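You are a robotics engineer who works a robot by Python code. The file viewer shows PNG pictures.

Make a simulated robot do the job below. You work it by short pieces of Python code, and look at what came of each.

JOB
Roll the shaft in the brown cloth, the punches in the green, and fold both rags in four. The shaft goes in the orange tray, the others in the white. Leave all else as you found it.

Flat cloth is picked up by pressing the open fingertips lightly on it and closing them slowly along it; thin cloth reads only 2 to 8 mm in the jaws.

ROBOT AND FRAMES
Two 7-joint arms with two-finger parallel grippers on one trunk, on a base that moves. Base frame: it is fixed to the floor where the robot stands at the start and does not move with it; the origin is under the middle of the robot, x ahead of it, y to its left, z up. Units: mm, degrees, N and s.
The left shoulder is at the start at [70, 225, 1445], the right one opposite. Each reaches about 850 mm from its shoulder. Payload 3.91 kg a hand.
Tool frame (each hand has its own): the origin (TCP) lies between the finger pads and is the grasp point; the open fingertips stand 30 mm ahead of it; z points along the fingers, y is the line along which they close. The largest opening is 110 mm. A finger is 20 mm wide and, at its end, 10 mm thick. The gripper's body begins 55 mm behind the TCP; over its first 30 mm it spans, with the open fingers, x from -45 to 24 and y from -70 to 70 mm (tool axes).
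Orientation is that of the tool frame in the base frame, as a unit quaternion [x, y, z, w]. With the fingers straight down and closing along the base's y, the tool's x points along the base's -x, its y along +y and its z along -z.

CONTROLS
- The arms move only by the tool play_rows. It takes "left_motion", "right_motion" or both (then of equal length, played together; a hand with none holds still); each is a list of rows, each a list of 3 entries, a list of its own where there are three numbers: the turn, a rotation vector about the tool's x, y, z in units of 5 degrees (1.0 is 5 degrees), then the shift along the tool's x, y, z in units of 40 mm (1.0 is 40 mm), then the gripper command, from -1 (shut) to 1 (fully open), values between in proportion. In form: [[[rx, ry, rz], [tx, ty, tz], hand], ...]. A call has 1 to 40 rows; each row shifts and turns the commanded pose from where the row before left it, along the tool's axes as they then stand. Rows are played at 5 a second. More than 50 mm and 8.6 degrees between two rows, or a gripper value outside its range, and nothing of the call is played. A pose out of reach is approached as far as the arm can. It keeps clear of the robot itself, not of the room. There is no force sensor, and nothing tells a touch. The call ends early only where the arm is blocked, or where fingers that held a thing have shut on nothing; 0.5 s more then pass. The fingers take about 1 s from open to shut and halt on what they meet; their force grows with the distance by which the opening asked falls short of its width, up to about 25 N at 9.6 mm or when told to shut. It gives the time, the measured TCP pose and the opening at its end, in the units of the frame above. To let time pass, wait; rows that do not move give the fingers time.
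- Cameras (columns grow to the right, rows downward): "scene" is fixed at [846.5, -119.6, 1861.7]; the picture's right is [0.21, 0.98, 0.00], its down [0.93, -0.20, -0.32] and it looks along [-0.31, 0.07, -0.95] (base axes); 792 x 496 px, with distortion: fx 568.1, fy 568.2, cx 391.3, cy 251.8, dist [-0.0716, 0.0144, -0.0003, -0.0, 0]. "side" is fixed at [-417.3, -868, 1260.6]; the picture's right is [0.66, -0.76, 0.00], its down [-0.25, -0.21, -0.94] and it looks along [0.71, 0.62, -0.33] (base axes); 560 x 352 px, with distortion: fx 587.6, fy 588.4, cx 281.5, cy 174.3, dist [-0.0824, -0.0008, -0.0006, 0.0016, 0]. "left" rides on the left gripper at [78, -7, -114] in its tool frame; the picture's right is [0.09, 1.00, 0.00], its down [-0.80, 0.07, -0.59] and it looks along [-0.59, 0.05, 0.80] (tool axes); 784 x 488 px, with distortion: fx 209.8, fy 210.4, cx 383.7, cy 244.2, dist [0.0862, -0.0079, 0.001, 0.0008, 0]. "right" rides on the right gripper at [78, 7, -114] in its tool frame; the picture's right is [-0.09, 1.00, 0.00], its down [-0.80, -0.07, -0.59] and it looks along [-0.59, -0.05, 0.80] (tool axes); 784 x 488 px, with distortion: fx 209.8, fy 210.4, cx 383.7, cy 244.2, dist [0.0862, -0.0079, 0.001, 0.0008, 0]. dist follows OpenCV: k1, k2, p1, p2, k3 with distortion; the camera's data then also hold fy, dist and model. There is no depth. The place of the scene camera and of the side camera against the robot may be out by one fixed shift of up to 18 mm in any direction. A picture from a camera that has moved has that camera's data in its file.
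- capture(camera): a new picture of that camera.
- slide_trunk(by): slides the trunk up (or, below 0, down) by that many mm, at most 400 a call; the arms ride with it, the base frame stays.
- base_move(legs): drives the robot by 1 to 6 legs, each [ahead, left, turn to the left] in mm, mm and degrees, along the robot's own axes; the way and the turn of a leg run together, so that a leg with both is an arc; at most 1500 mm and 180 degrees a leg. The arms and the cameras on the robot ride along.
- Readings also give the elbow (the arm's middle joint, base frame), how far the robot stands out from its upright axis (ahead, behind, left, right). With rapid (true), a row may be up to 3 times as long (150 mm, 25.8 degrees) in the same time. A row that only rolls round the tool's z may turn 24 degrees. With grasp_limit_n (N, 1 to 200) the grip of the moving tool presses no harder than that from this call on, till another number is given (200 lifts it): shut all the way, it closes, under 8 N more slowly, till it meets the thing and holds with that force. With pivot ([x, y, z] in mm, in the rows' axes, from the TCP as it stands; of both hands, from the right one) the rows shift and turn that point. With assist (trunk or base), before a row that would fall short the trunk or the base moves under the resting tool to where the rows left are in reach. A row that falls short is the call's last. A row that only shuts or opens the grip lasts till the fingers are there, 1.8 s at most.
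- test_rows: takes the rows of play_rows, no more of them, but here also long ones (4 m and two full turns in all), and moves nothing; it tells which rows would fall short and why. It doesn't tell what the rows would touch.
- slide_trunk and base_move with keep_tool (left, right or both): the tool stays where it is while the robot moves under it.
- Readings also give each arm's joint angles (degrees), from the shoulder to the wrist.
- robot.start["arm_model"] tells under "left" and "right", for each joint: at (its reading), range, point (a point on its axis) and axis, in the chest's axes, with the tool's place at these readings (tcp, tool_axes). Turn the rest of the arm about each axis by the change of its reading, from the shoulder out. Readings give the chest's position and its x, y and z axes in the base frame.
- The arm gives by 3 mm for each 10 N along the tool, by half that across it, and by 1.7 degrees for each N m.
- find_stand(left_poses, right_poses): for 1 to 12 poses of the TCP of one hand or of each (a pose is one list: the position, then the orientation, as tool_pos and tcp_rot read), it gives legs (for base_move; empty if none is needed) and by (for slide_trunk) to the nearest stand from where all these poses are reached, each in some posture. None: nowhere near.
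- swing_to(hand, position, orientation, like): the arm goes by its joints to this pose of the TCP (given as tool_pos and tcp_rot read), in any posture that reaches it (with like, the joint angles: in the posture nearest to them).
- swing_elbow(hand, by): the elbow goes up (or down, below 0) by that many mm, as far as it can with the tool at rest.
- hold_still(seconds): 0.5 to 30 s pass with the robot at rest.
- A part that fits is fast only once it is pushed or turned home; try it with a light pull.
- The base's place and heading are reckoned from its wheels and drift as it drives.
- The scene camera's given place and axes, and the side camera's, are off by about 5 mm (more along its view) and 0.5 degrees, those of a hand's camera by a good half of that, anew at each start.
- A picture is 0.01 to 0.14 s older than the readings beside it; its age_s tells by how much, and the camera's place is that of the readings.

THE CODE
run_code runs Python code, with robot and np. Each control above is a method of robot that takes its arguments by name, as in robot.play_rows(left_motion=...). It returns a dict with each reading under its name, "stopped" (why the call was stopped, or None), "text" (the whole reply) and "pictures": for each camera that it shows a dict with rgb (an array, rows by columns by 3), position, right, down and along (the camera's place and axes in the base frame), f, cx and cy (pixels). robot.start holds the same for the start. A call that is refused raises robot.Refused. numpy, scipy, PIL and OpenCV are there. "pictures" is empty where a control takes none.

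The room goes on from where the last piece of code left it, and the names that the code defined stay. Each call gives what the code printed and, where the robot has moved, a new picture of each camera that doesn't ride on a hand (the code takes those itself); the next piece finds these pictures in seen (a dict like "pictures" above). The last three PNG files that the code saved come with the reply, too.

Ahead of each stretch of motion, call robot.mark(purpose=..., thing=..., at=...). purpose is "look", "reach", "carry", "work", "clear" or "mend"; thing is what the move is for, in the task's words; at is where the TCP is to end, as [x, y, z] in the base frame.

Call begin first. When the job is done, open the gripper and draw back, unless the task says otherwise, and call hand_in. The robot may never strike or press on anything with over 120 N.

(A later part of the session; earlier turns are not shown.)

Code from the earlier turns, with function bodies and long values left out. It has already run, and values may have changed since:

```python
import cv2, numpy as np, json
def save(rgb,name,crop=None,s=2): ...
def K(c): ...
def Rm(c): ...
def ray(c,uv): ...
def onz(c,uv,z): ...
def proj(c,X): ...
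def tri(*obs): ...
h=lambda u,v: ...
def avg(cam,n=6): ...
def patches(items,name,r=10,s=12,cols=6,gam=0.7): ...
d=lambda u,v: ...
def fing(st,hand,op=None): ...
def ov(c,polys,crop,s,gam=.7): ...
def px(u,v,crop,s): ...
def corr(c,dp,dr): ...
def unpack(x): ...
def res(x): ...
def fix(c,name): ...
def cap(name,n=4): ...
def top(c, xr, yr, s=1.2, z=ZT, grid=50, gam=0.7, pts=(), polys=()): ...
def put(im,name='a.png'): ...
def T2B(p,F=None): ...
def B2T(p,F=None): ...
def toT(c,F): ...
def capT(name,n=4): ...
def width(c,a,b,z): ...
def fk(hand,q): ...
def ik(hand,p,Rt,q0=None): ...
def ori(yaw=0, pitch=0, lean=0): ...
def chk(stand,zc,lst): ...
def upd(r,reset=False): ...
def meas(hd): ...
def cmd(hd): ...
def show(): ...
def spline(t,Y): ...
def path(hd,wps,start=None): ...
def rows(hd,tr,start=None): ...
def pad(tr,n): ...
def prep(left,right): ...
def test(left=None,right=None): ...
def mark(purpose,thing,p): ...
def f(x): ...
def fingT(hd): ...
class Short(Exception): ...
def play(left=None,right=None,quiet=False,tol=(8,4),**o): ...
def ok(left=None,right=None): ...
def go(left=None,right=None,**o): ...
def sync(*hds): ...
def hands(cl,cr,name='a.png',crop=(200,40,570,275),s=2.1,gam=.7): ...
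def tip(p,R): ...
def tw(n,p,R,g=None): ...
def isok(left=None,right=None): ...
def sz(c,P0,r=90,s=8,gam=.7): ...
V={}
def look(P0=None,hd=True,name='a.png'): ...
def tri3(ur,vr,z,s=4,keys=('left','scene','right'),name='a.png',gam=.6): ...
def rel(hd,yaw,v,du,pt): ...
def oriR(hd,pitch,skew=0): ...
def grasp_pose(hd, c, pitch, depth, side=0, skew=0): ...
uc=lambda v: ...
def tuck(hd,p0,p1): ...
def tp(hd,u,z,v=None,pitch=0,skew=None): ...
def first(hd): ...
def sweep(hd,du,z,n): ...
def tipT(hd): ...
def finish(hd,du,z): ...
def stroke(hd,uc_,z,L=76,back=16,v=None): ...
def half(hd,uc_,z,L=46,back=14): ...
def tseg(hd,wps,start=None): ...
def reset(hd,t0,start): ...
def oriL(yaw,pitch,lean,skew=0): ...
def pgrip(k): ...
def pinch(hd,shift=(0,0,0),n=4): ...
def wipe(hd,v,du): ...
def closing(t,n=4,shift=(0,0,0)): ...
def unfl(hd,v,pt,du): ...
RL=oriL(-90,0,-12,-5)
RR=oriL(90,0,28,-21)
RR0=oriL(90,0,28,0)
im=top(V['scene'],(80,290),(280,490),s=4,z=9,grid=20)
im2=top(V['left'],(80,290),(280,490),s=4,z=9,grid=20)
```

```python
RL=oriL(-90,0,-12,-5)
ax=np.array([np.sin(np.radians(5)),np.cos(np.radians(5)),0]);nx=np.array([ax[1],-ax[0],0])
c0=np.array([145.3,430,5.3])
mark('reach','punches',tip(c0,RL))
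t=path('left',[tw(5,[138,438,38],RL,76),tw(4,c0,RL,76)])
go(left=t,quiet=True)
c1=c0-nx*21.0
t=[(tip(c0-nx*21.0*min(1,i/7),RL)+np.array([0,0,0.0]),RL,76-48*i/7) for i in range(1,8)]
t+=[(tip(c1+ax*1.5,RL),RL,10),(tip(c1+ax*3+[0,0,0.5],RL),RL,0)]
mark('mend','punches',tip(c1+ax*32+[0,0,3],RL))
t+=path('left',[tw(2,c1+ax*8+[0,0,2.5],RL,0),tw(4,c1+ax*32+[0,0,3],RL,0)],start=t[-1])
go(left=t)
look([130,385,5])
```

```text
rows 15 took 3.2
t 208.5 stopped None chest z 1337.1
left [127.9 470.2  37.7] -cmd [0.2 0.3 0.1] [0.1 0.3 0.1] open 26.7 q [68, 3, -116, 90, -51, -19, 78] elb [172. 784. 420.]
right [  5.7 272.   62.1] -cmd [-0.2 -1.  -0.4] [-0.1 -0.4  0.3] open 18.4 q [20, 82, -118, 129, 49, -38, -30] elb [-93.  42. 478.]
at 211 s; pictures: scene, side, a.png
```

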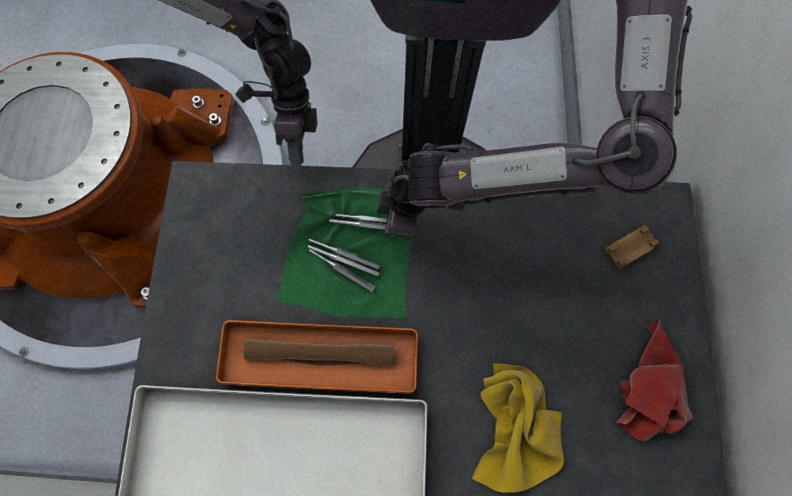

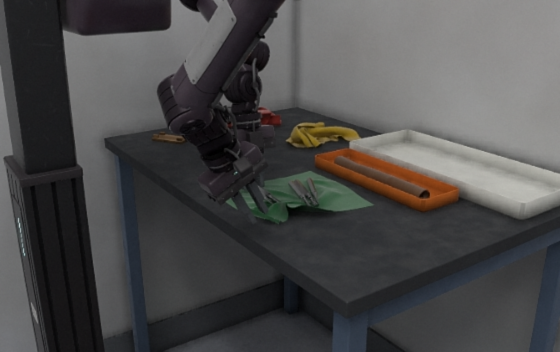

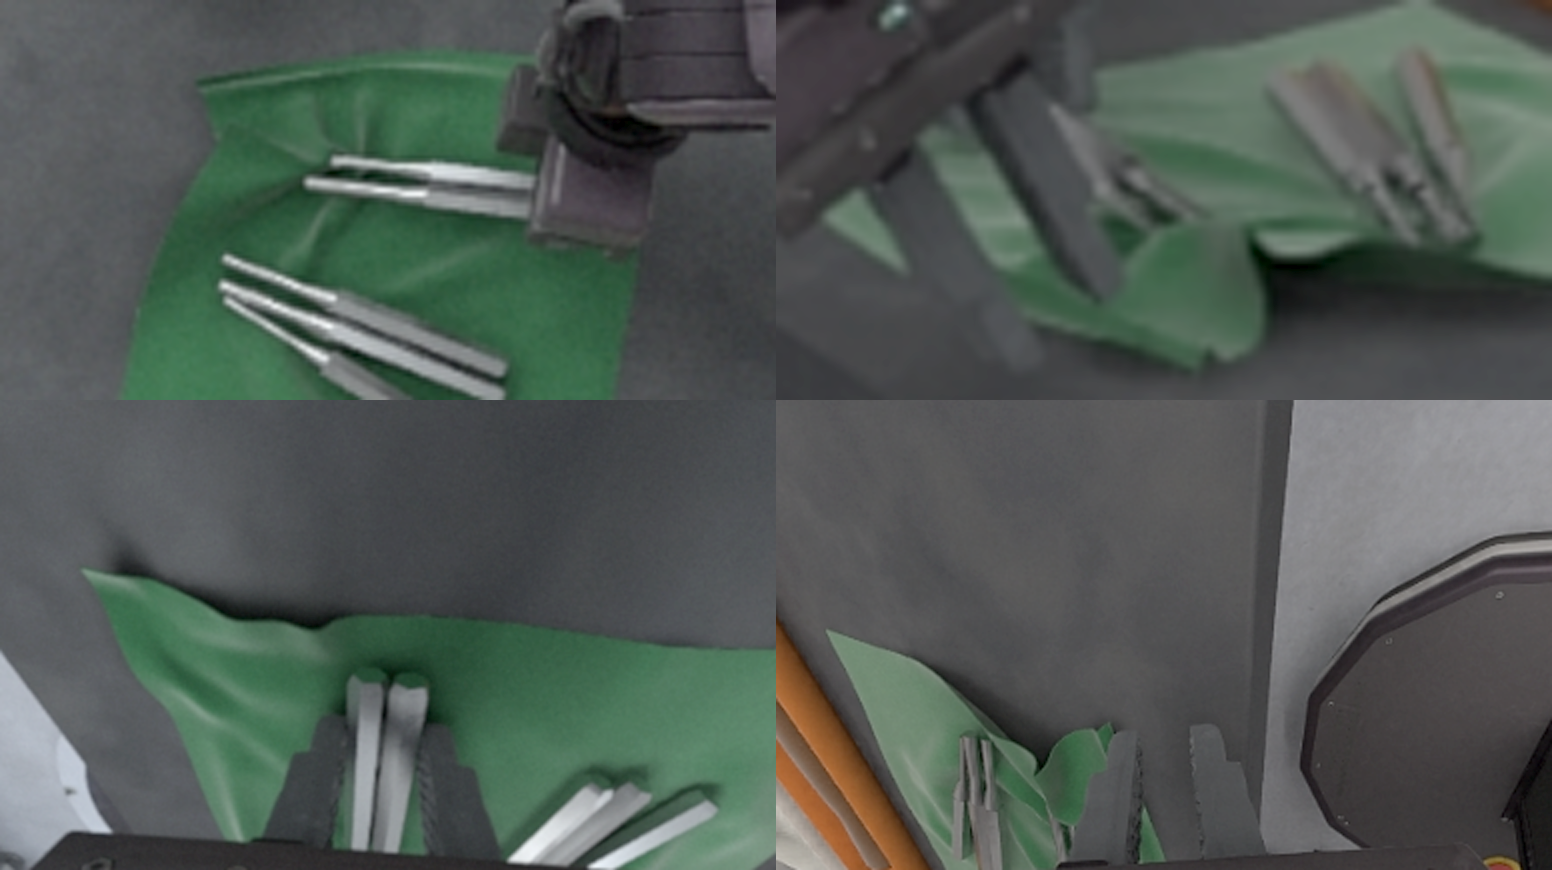

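```python
im=top(V['scene'],(20,220),(250,450),s=4,z=5,grid=20)
im2=top(V['right'],(20,220),(250,450),s=4,z=5,grid=20)
put(np.hstack([im,im2]),'b.png')
put(ov(V['right'],[],(260,170,440,290),8),'c.png')
```

```text
at 211 s; pictures: b.png, c.png
```

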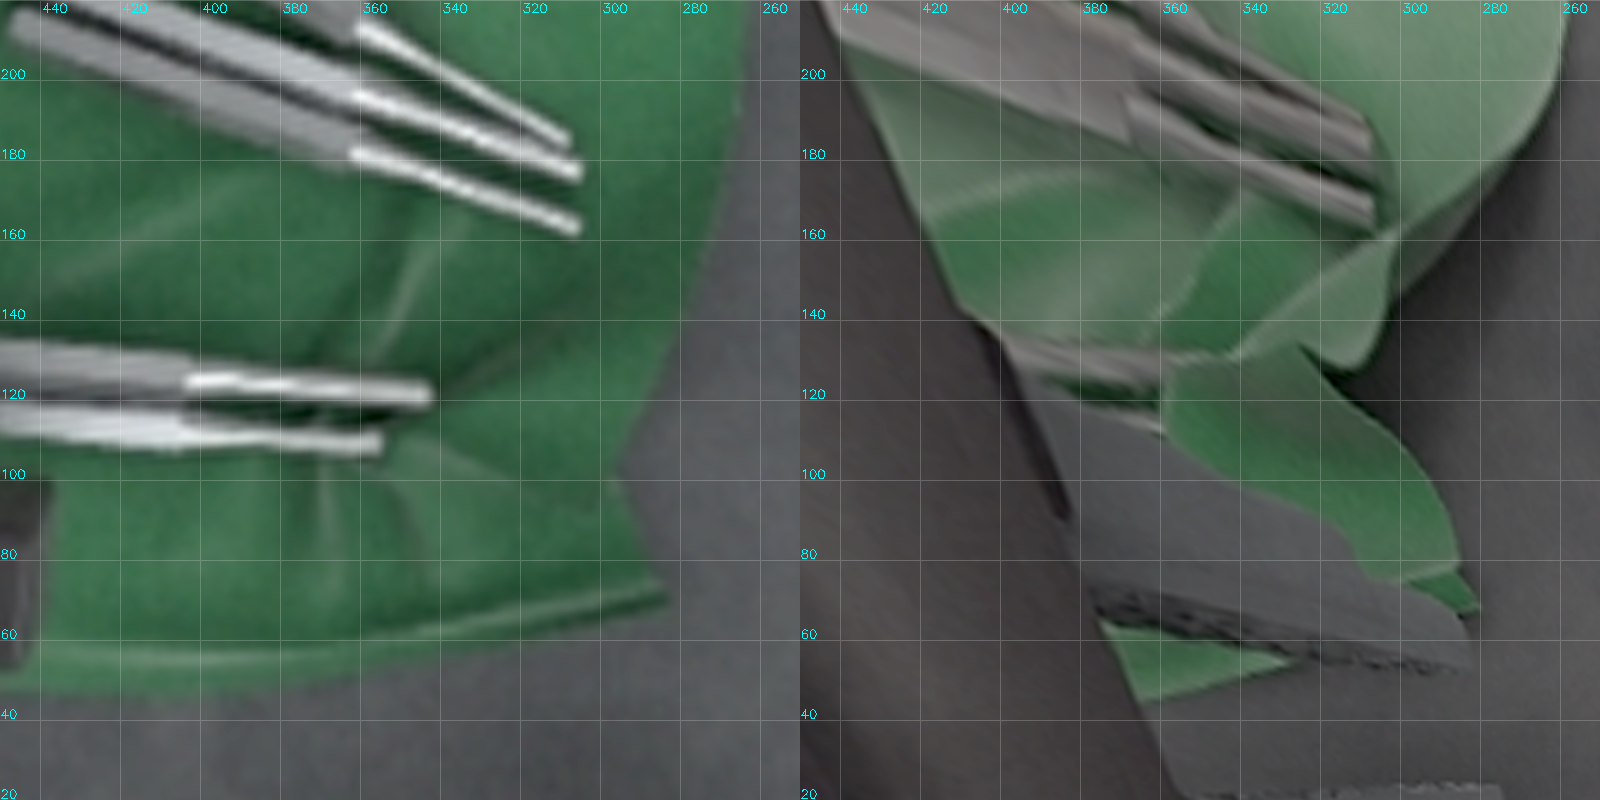

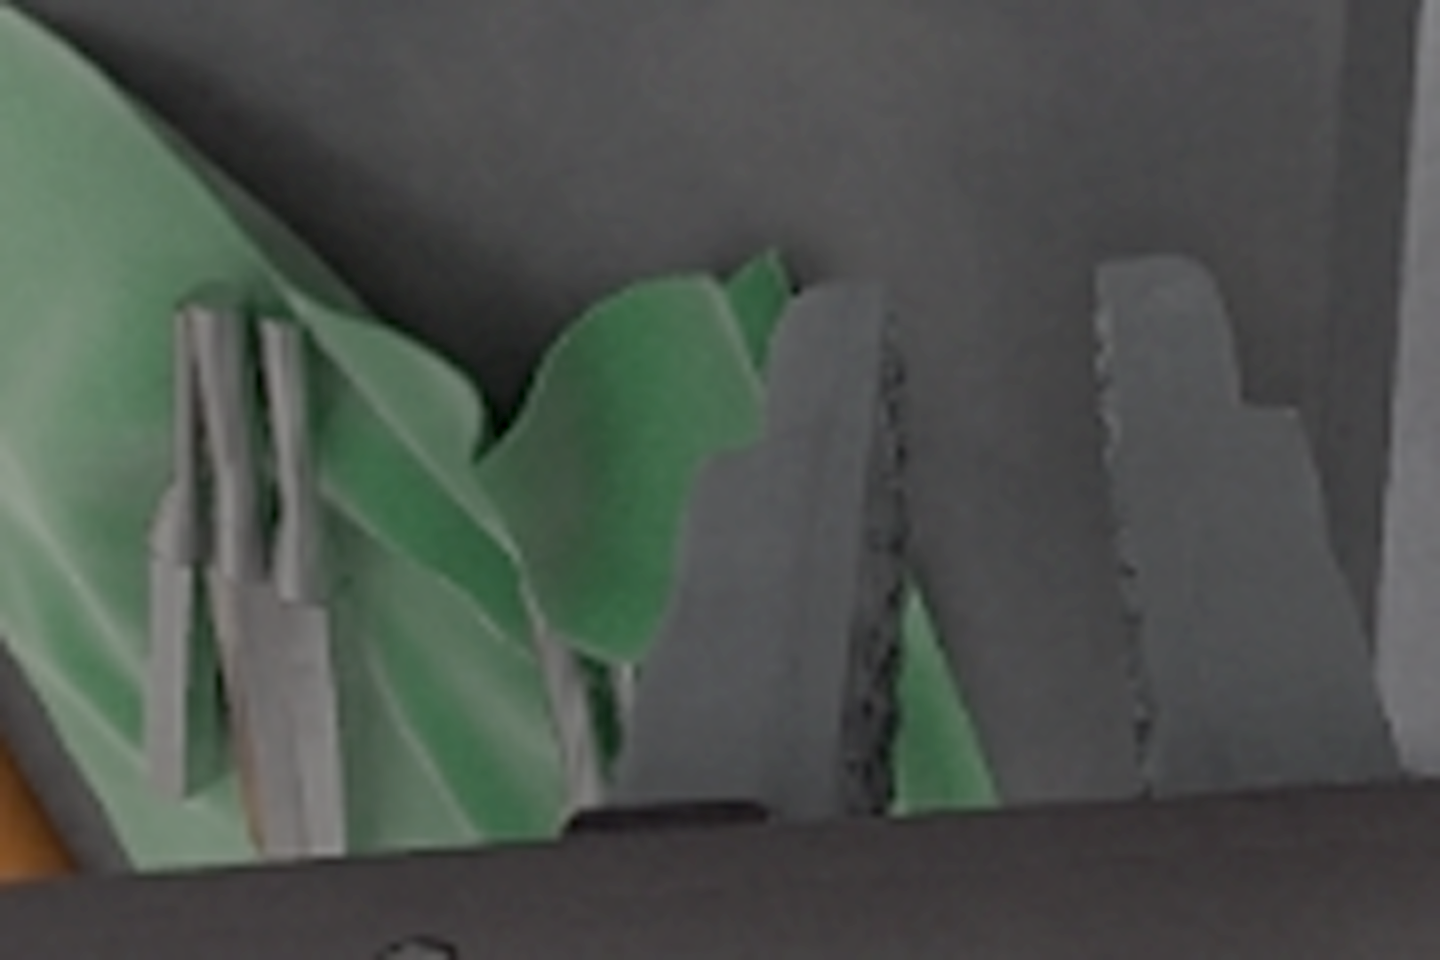

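```python
RR=ori(90,0,0)
p0=np.array([99,315,-0.5])
p1=p0+[-9,-30,0]
mark('mend','green cloth',tip(p1,RR))
t=path('right',[tw(6,[95,310,30],RR,14),tw(4,p0,RR,14)])
t+=path('right',[tw(6,p1,RR,14)],start=t[-1])
go(right=t)
look([130,385,5])
```

```text
rows 16 took 6.2
t 214.7 stopped None chest z 1337.1
left [127.2 468.3  37.9] -cmd [-0.5 -1.7  0.3] [-0.1  0.4  0.1] open 26.9 q [68, 3, -116, 90, -50, -19, 78] elb [172. 782. 419.]
right [ 91.5 287.4  32. ] -cmd [1.5 2.4 2.5] [ 0.6 -0.5  0.3] open 13.6 q [43, 70, -93, 117, -49, -33, 34] elb [-25.  60. 449.]
at 217 s; pictures: scene, side, a.png
```

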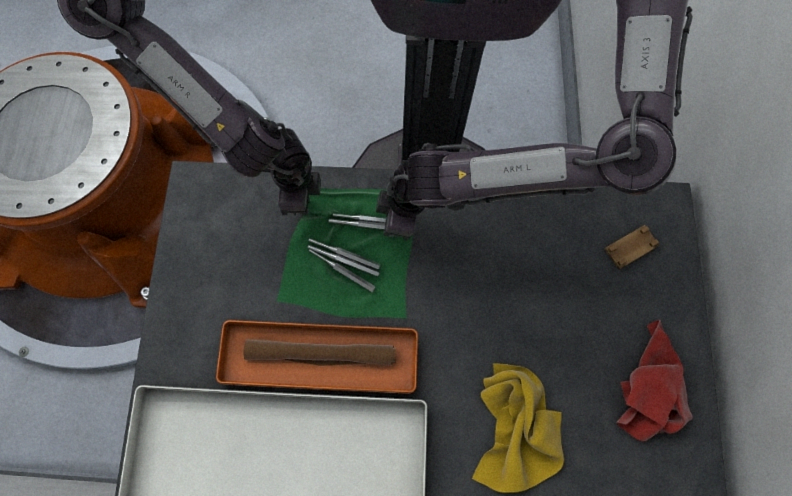

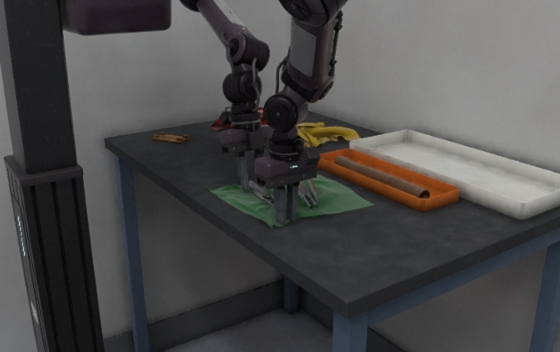

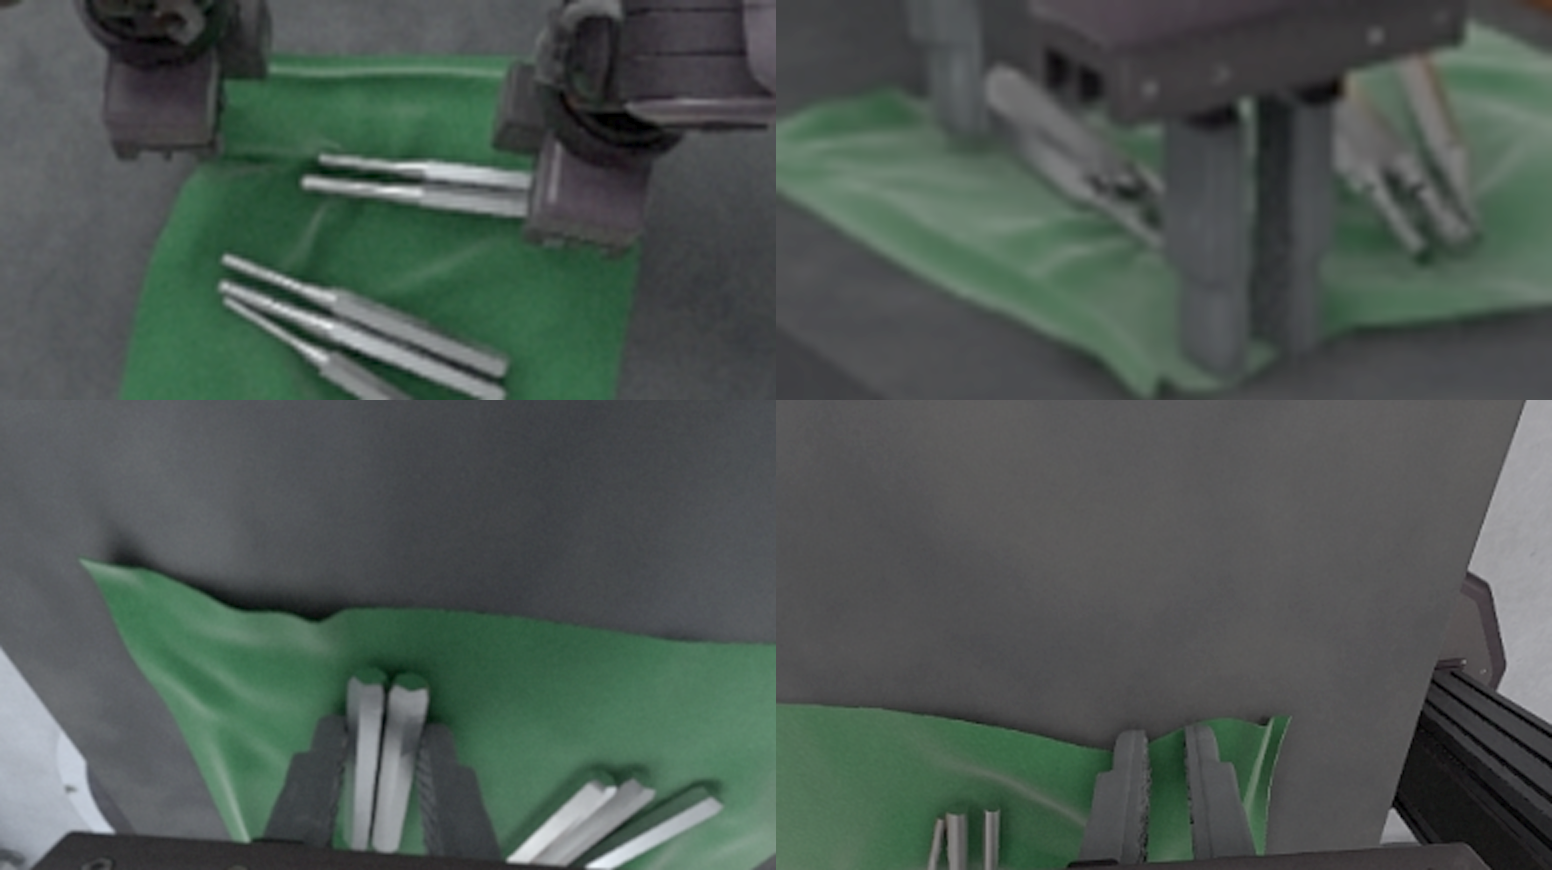

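```python
im=top(V['scene'],(40,200),(260,420),s=6,z=7,grid=20)
put(im,'b.png')
put(ov(V['right'],[],(300,170,480,330),6),'c.png')
```

```text
at 217 s; pictures: b.png, c.png
```

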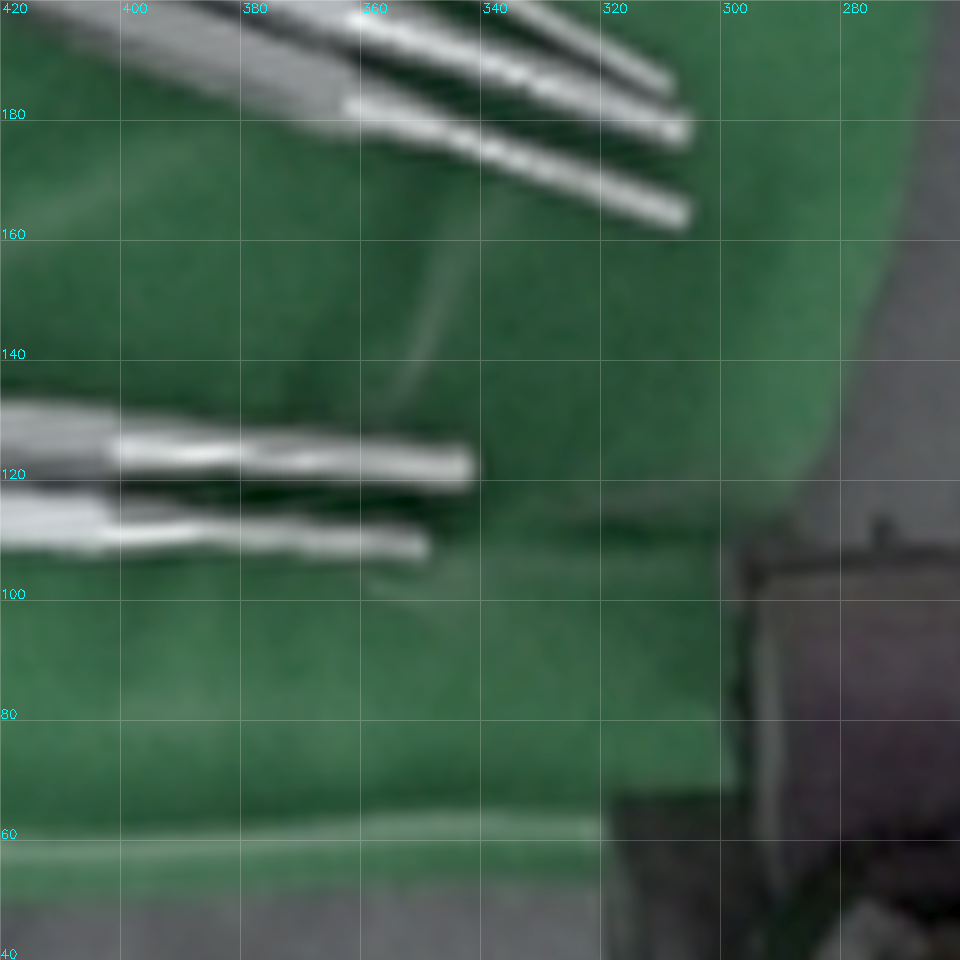

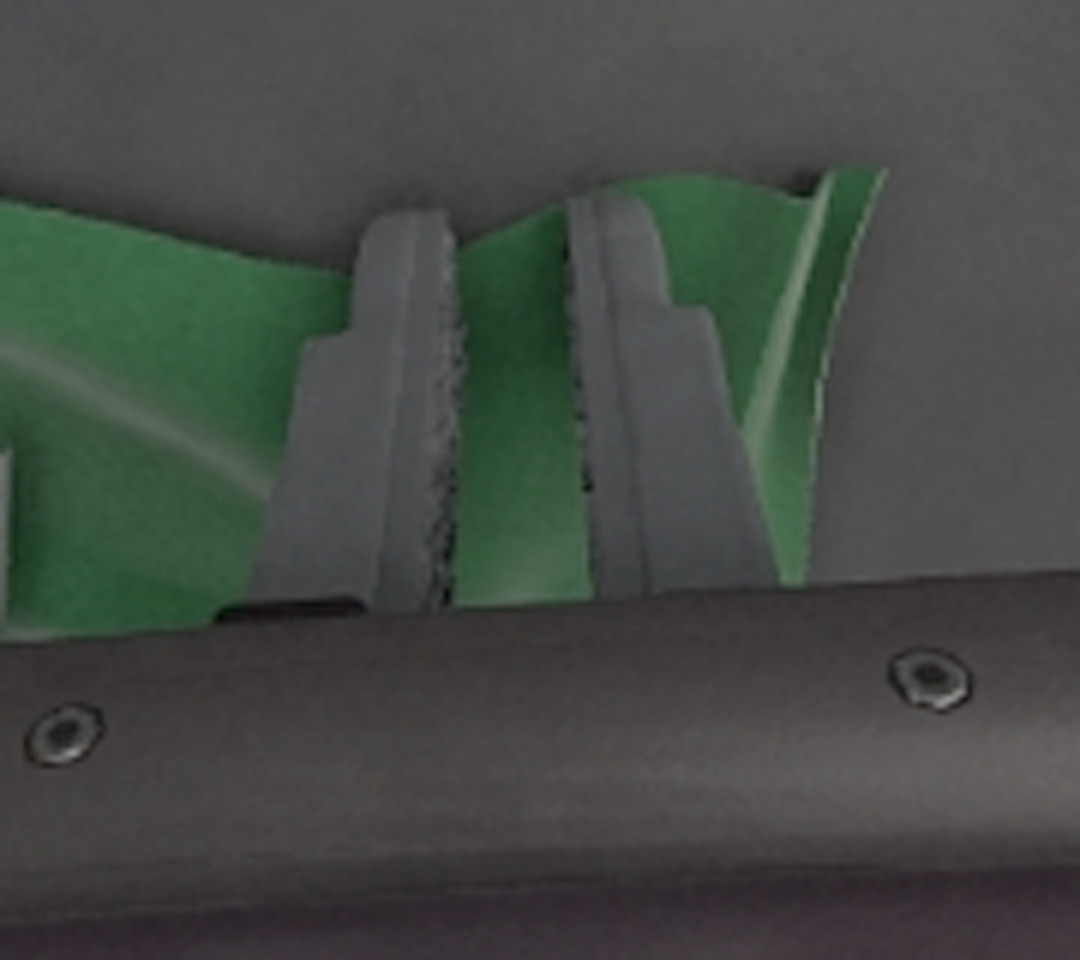

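```python
pl,Rl=cmd('left');pr,Rr=cmd('right')
mark('mend','punches',pl+ax*12)
tr_=path('right',[(2,pr+[0.7,1.5,-4.0],None,None),(8,None,None,None)])
tl_=path('left',[(2,None,None,None),(6,pl+ax*12,None,None),(2,None,None,None)])
try:
    go(left=tl_,right=tr_,tol=(10,4))
except Short: print('short')
look([130,385,5])
im=top(V['scene'],(40,200),(260,420),s=5,z=7,grid=20)
put(im,'b.png')
```

```text
rows 10 took 4.6
t 219.3 stopped None chest z 1337.1
left [127.1 477.9  39. ] -cmd [-1.7 -3.9  1.4] [-0.6  0.4 -0.2] open 26.9 q [69, 5, -116, 92, -50, -20, 77] elb [172. 795. 420.]
right [ 92.1 289.2  31.8] -cmd [1.4 2.7 6.3] [ 0.7 -0.4  0.3] open 13.1 q [43, 70, -93, 117, -50, -33, 34] elb [-23.  61. 448.]
at 222 s; pictures: scene, side, a.png, b.png
```

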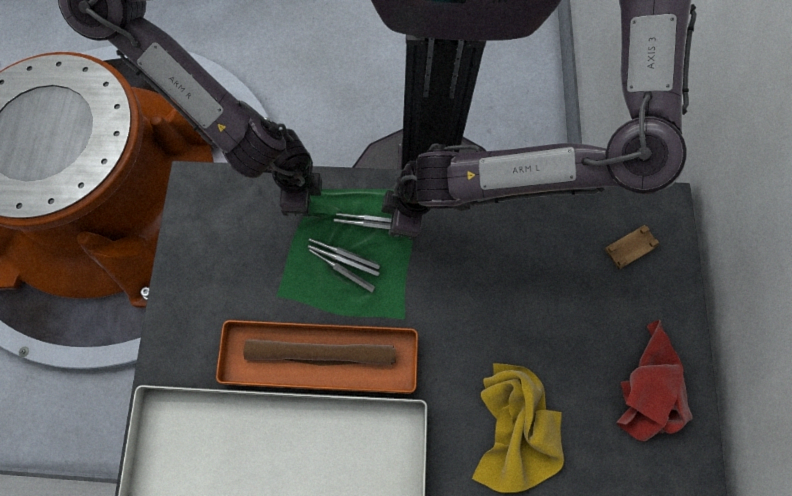

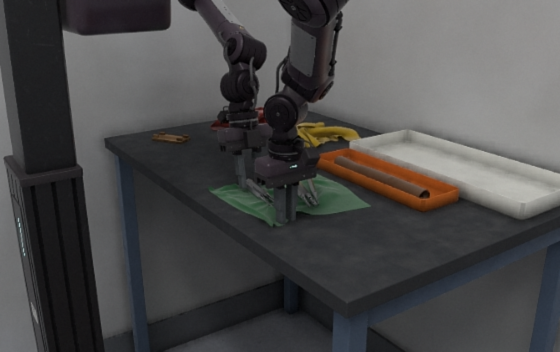

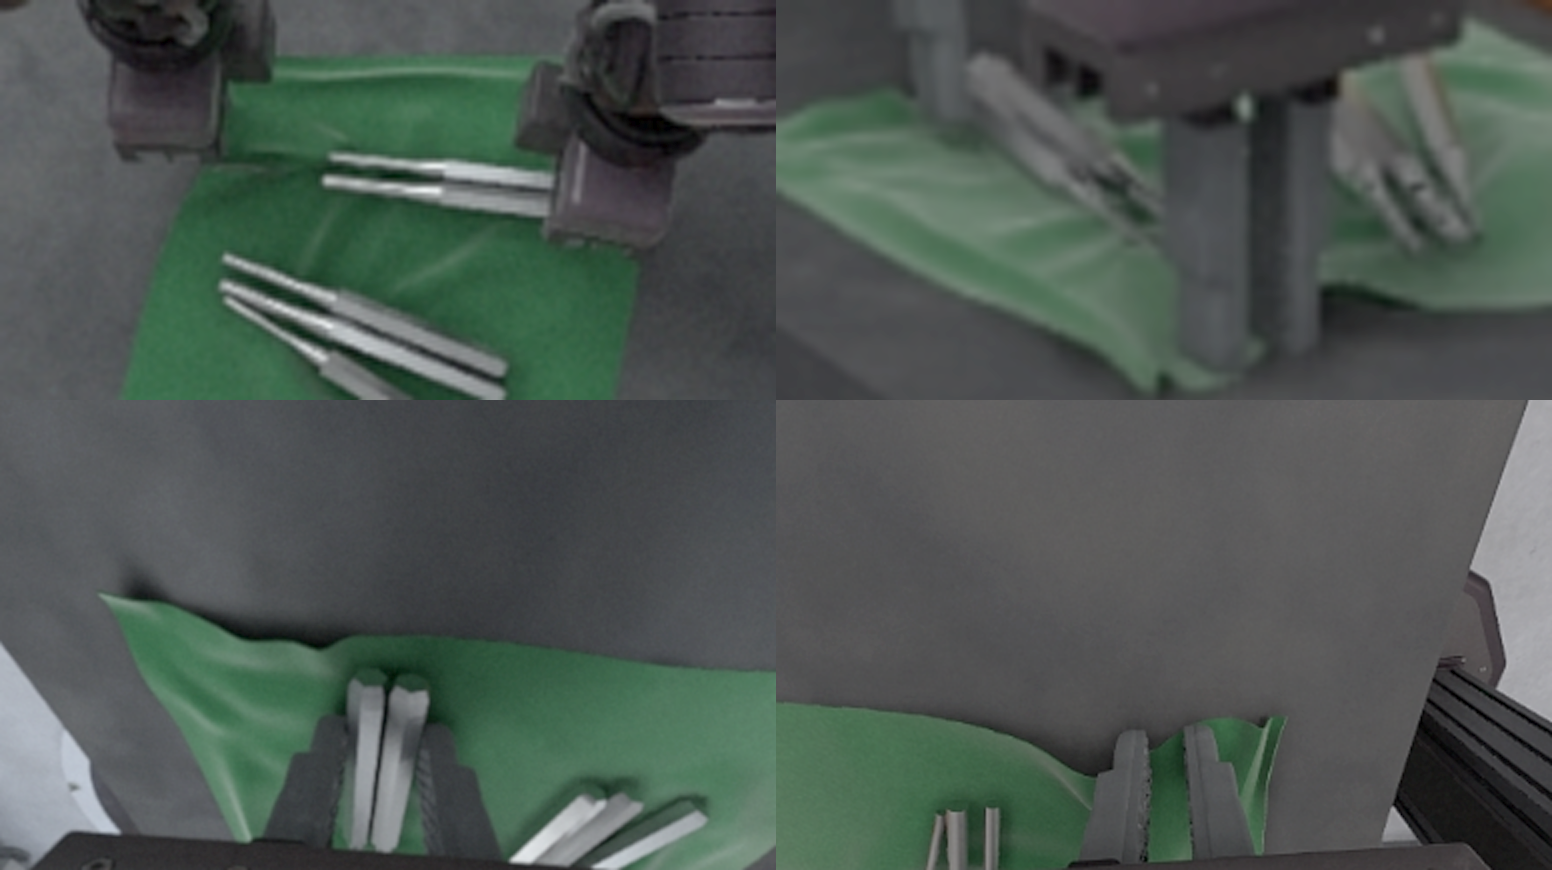

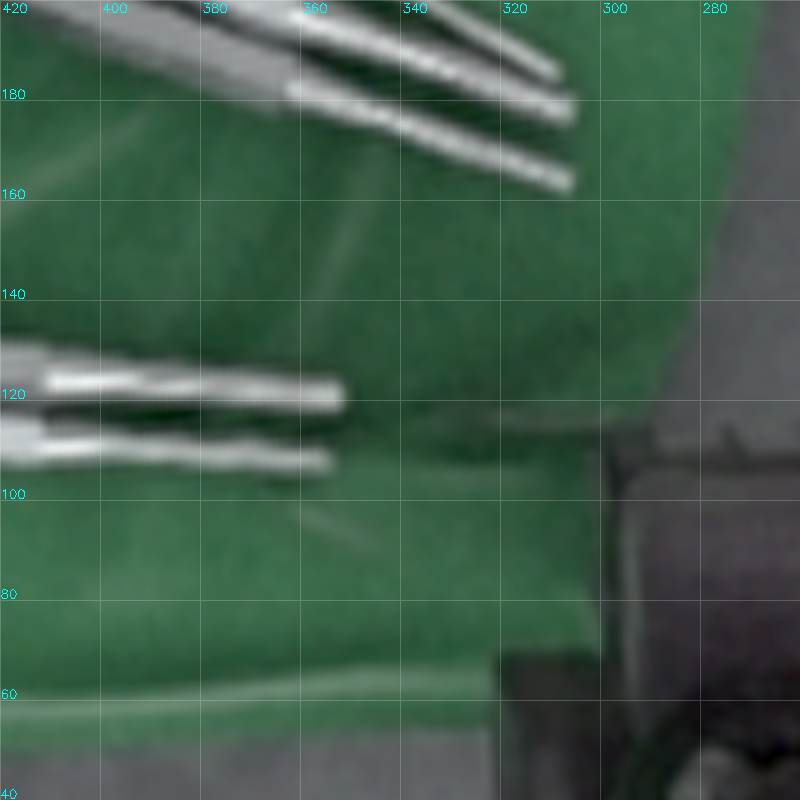

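```python
pl,Rl=cmd('left')
mark('mend','punches',pl+ax*10)
tl_=path('left',[(6,pl+ax*10,None,None)])
try:
    go(left=tl_,tol=(10,4))
except Short: print('short')
look([130,385,5])
im=top(V['scene'],(40,200),(260,420),s=5,z=7,grid=20)
put(im,'b.png')
```

```text
rows 6 took 4.2
t 223.5 stopped None chest z 1337.2
left [127.6 486.7  39.7] -cmd [-2.  -5.1  2.1] [-1.   0.6 -0.2] open 26.9 q [69, 7, -116, 94, -49, -20, 76] elb [173. 804. 422.]
right [ 92.8 290.6  31.7] -cmd [2.1 4.1 6.2] [ 0.8 -0.3  0.1] open 12.9 q [43, 70, -93, 116, -50, -33, 34] elb [-22.  61. 447.]
at 226 s; pictures: scene, side, a.png, b.png
```

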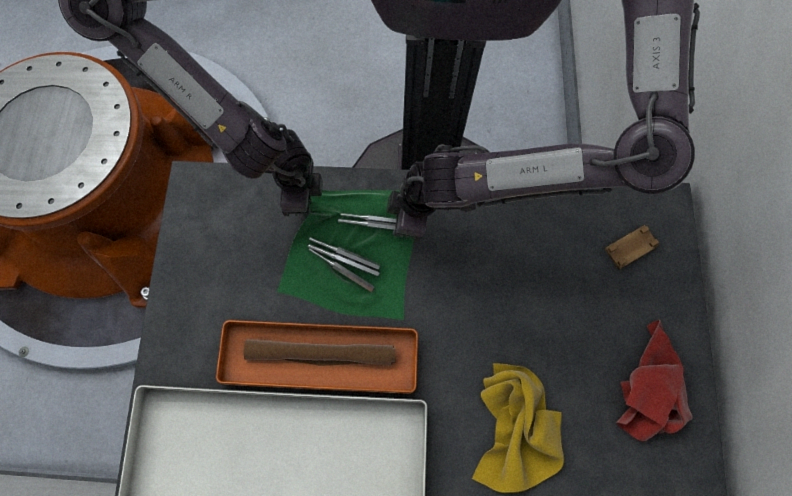

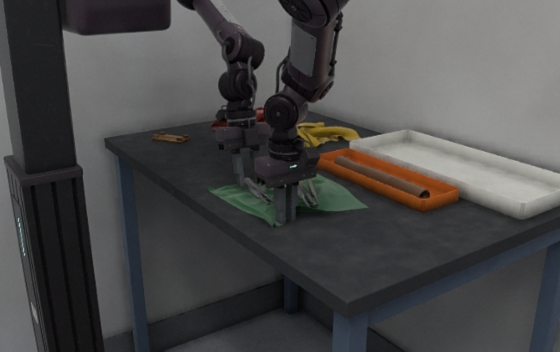

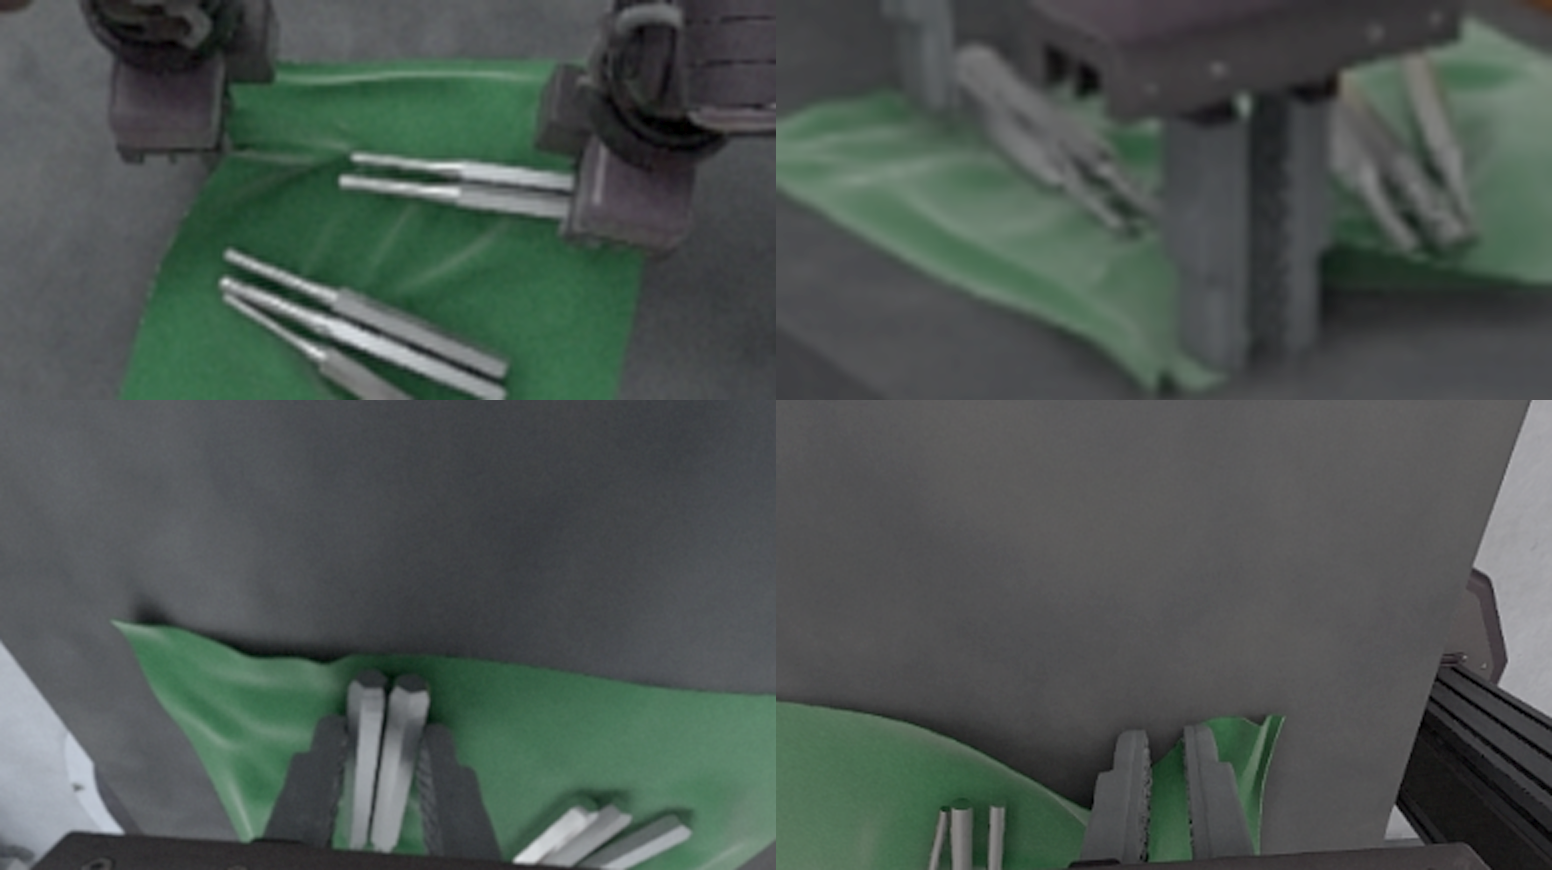

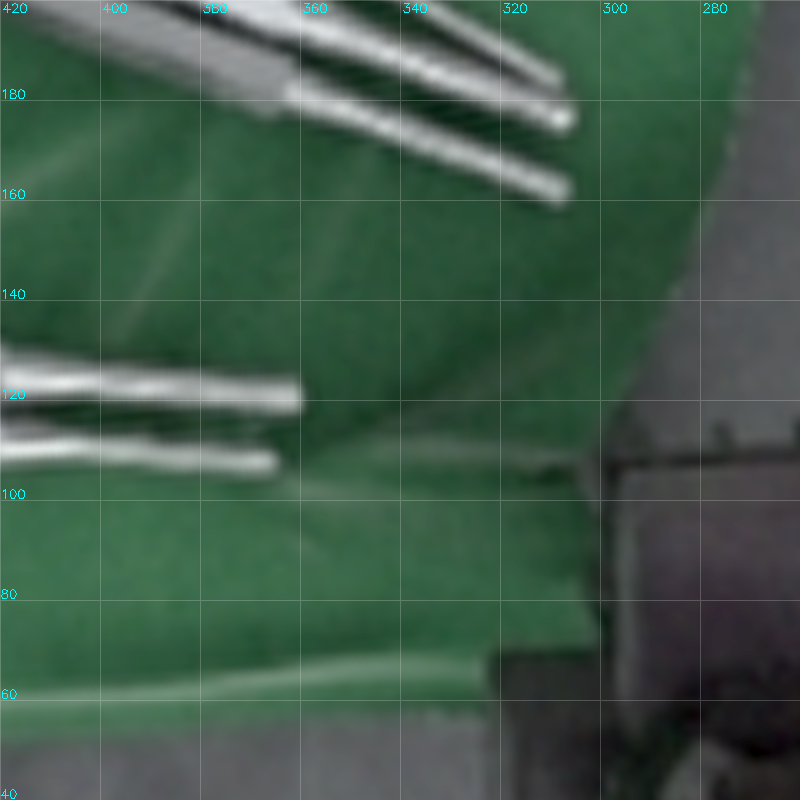

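```python
pl,Rl=cmd('left');pr,Rr=cmd('right')
print(pl,pr)
pl2=pl-ax*41+[0,0,-2.6]
mark('mend','green cloth',tip([104,306,16],RR))
tl_=path('left',[(7,pl2,None,None),(2,None,None,None)])
tr_=path('right',[(3,pr+[1,2,4],None,None),tw(3,[97,294,16],RR,13),tw(3,[104,304,17],RR,13)])
go(left=tl_,right=tr_,tol=(10,4))
look([110,340,5])
im=top(V['scene'],(40,200),(260,420),s=5,z=8,grid=20)
put(im,'b.png')
put(ov(V['right'],[],(320,170,460,270),8),'c.png')
```

```text
[129.62994238 491.83840002  37.64442802] [ 90.7 286.5  25.5]
rows 9 took 4.8
t 228.3 stopped None chest z 1336.5
left [126.1 451.2  37. ] -cmd [0.  0.2 2. ] [-0.1  0.4  0.1] open 26.7 q [68, 0, -115, 88, -51, -19, 79] elb [170. 766. 416.]
right [104.  303.5  47. ] -cmd [ 0.  -0.5  0. ] [ 0.  -0.2  0.2] open 13.3 q [48, 67, -94, 118, -56, -33, 40] elb [ -7.  67. 445.]
at 231 s; pictures: scene, side, a.png, b.png, c.png
```

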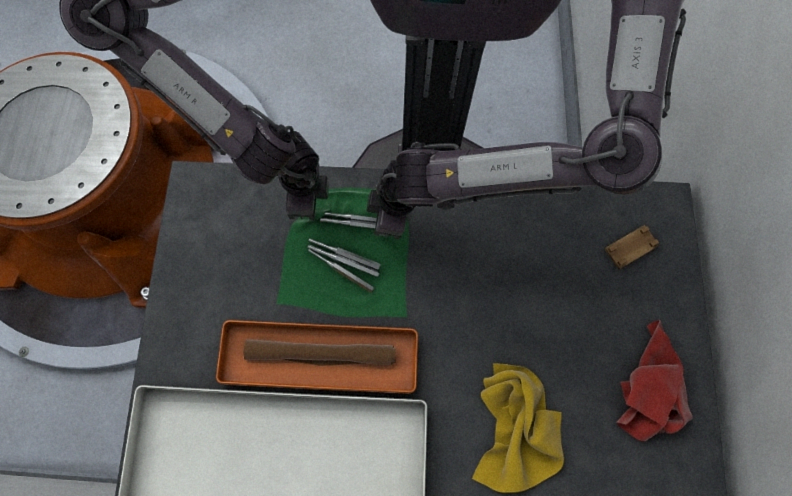

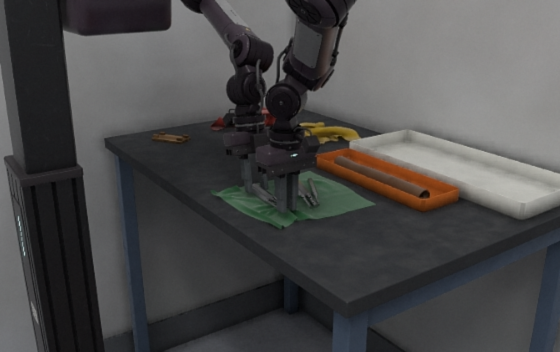

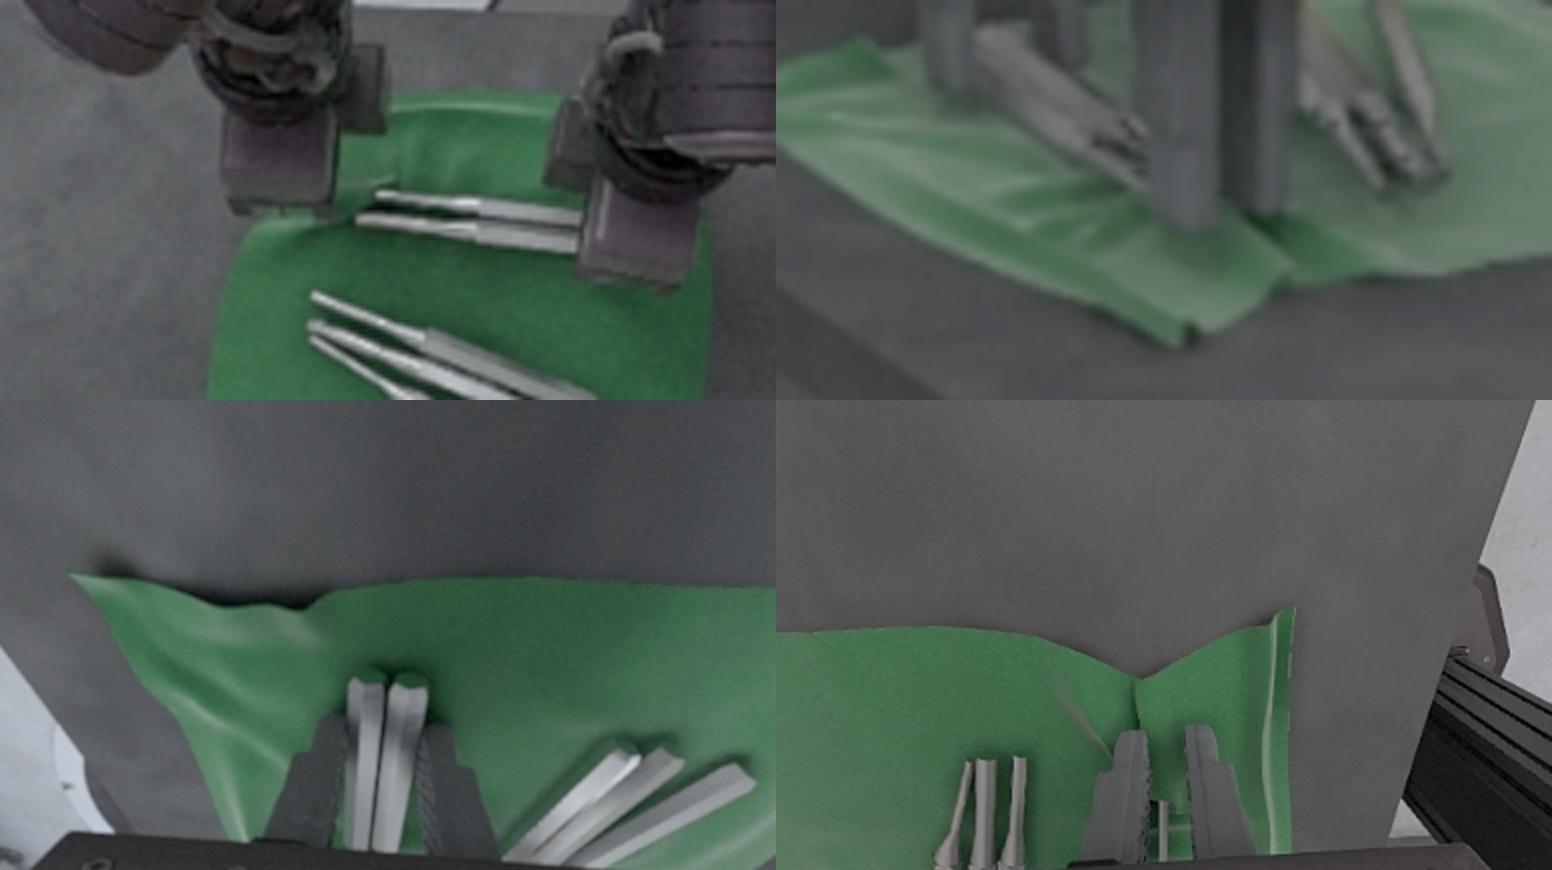

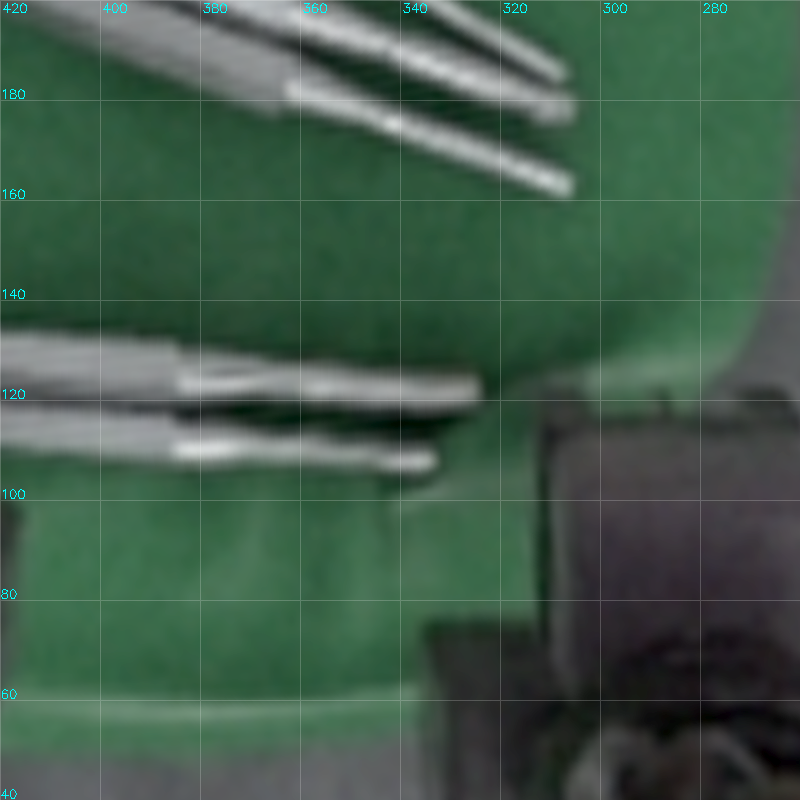

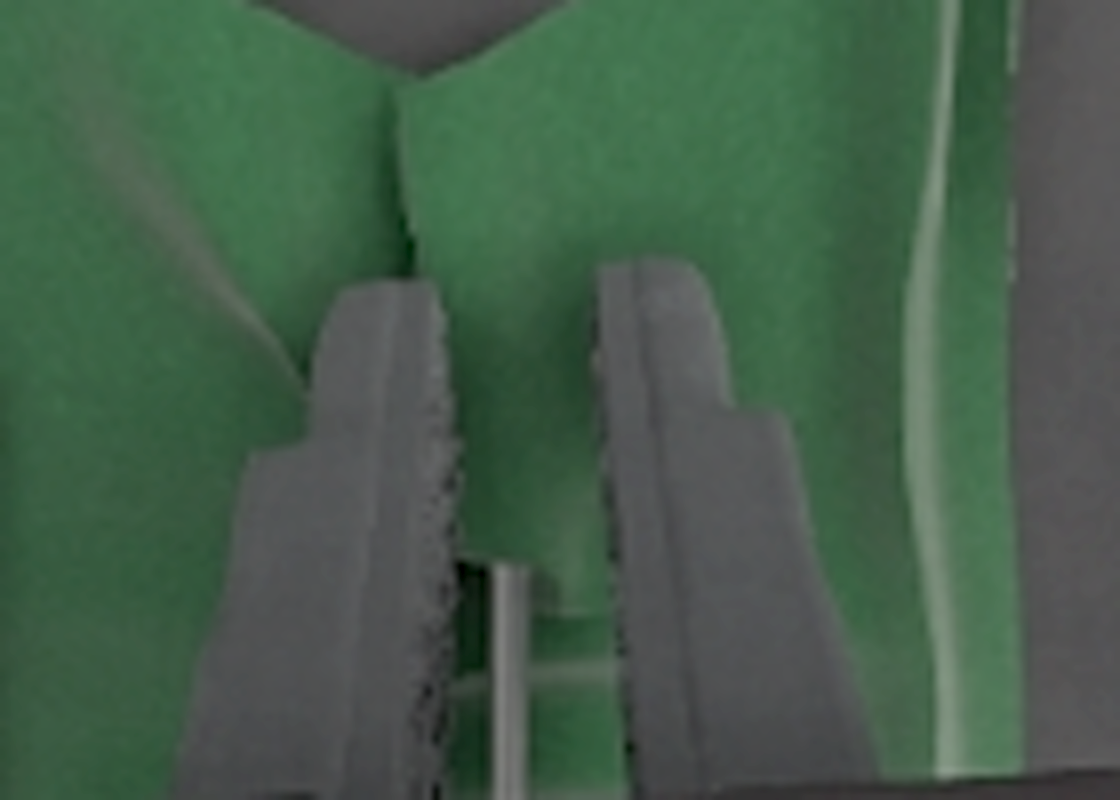

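```python
mark('mend','green cloth',tip([105,300,-2],RR))
tr_=path('right',[tw(3,[106,311.5,18],RR,0),tw(4,[106,312,-2],RR,0),tw(4,[105,302,-2],RR,0)])
go(right=tr_,tol=(10,4))
look([110,340,5])
im=top(V['scene'],(40,200),(260,420),s=5,z=8,grid=20)
put(im,'b.png')
```

```text
rows 11 took 5.2
t 233.5 stopped None chest z 1336.6
left [125.9 451.1  37.4] -cmd [-0.1  0.1  2.4] [0.  0.5 0.1] open 26.5 q [68, 0, -115, 87, -51, -19, 79] elb [171. 765. 416.]
right [106.3 304.   31.7] -cmd [1.3 2.  3.7] [ 0.4 -0.2  0.2] open 0.0 q [46, 66, -94, 115, -53, -33, 38] elb [ -6.  70. 438.]
at 236 s; pictures: scene, side, a.png, b.png
```

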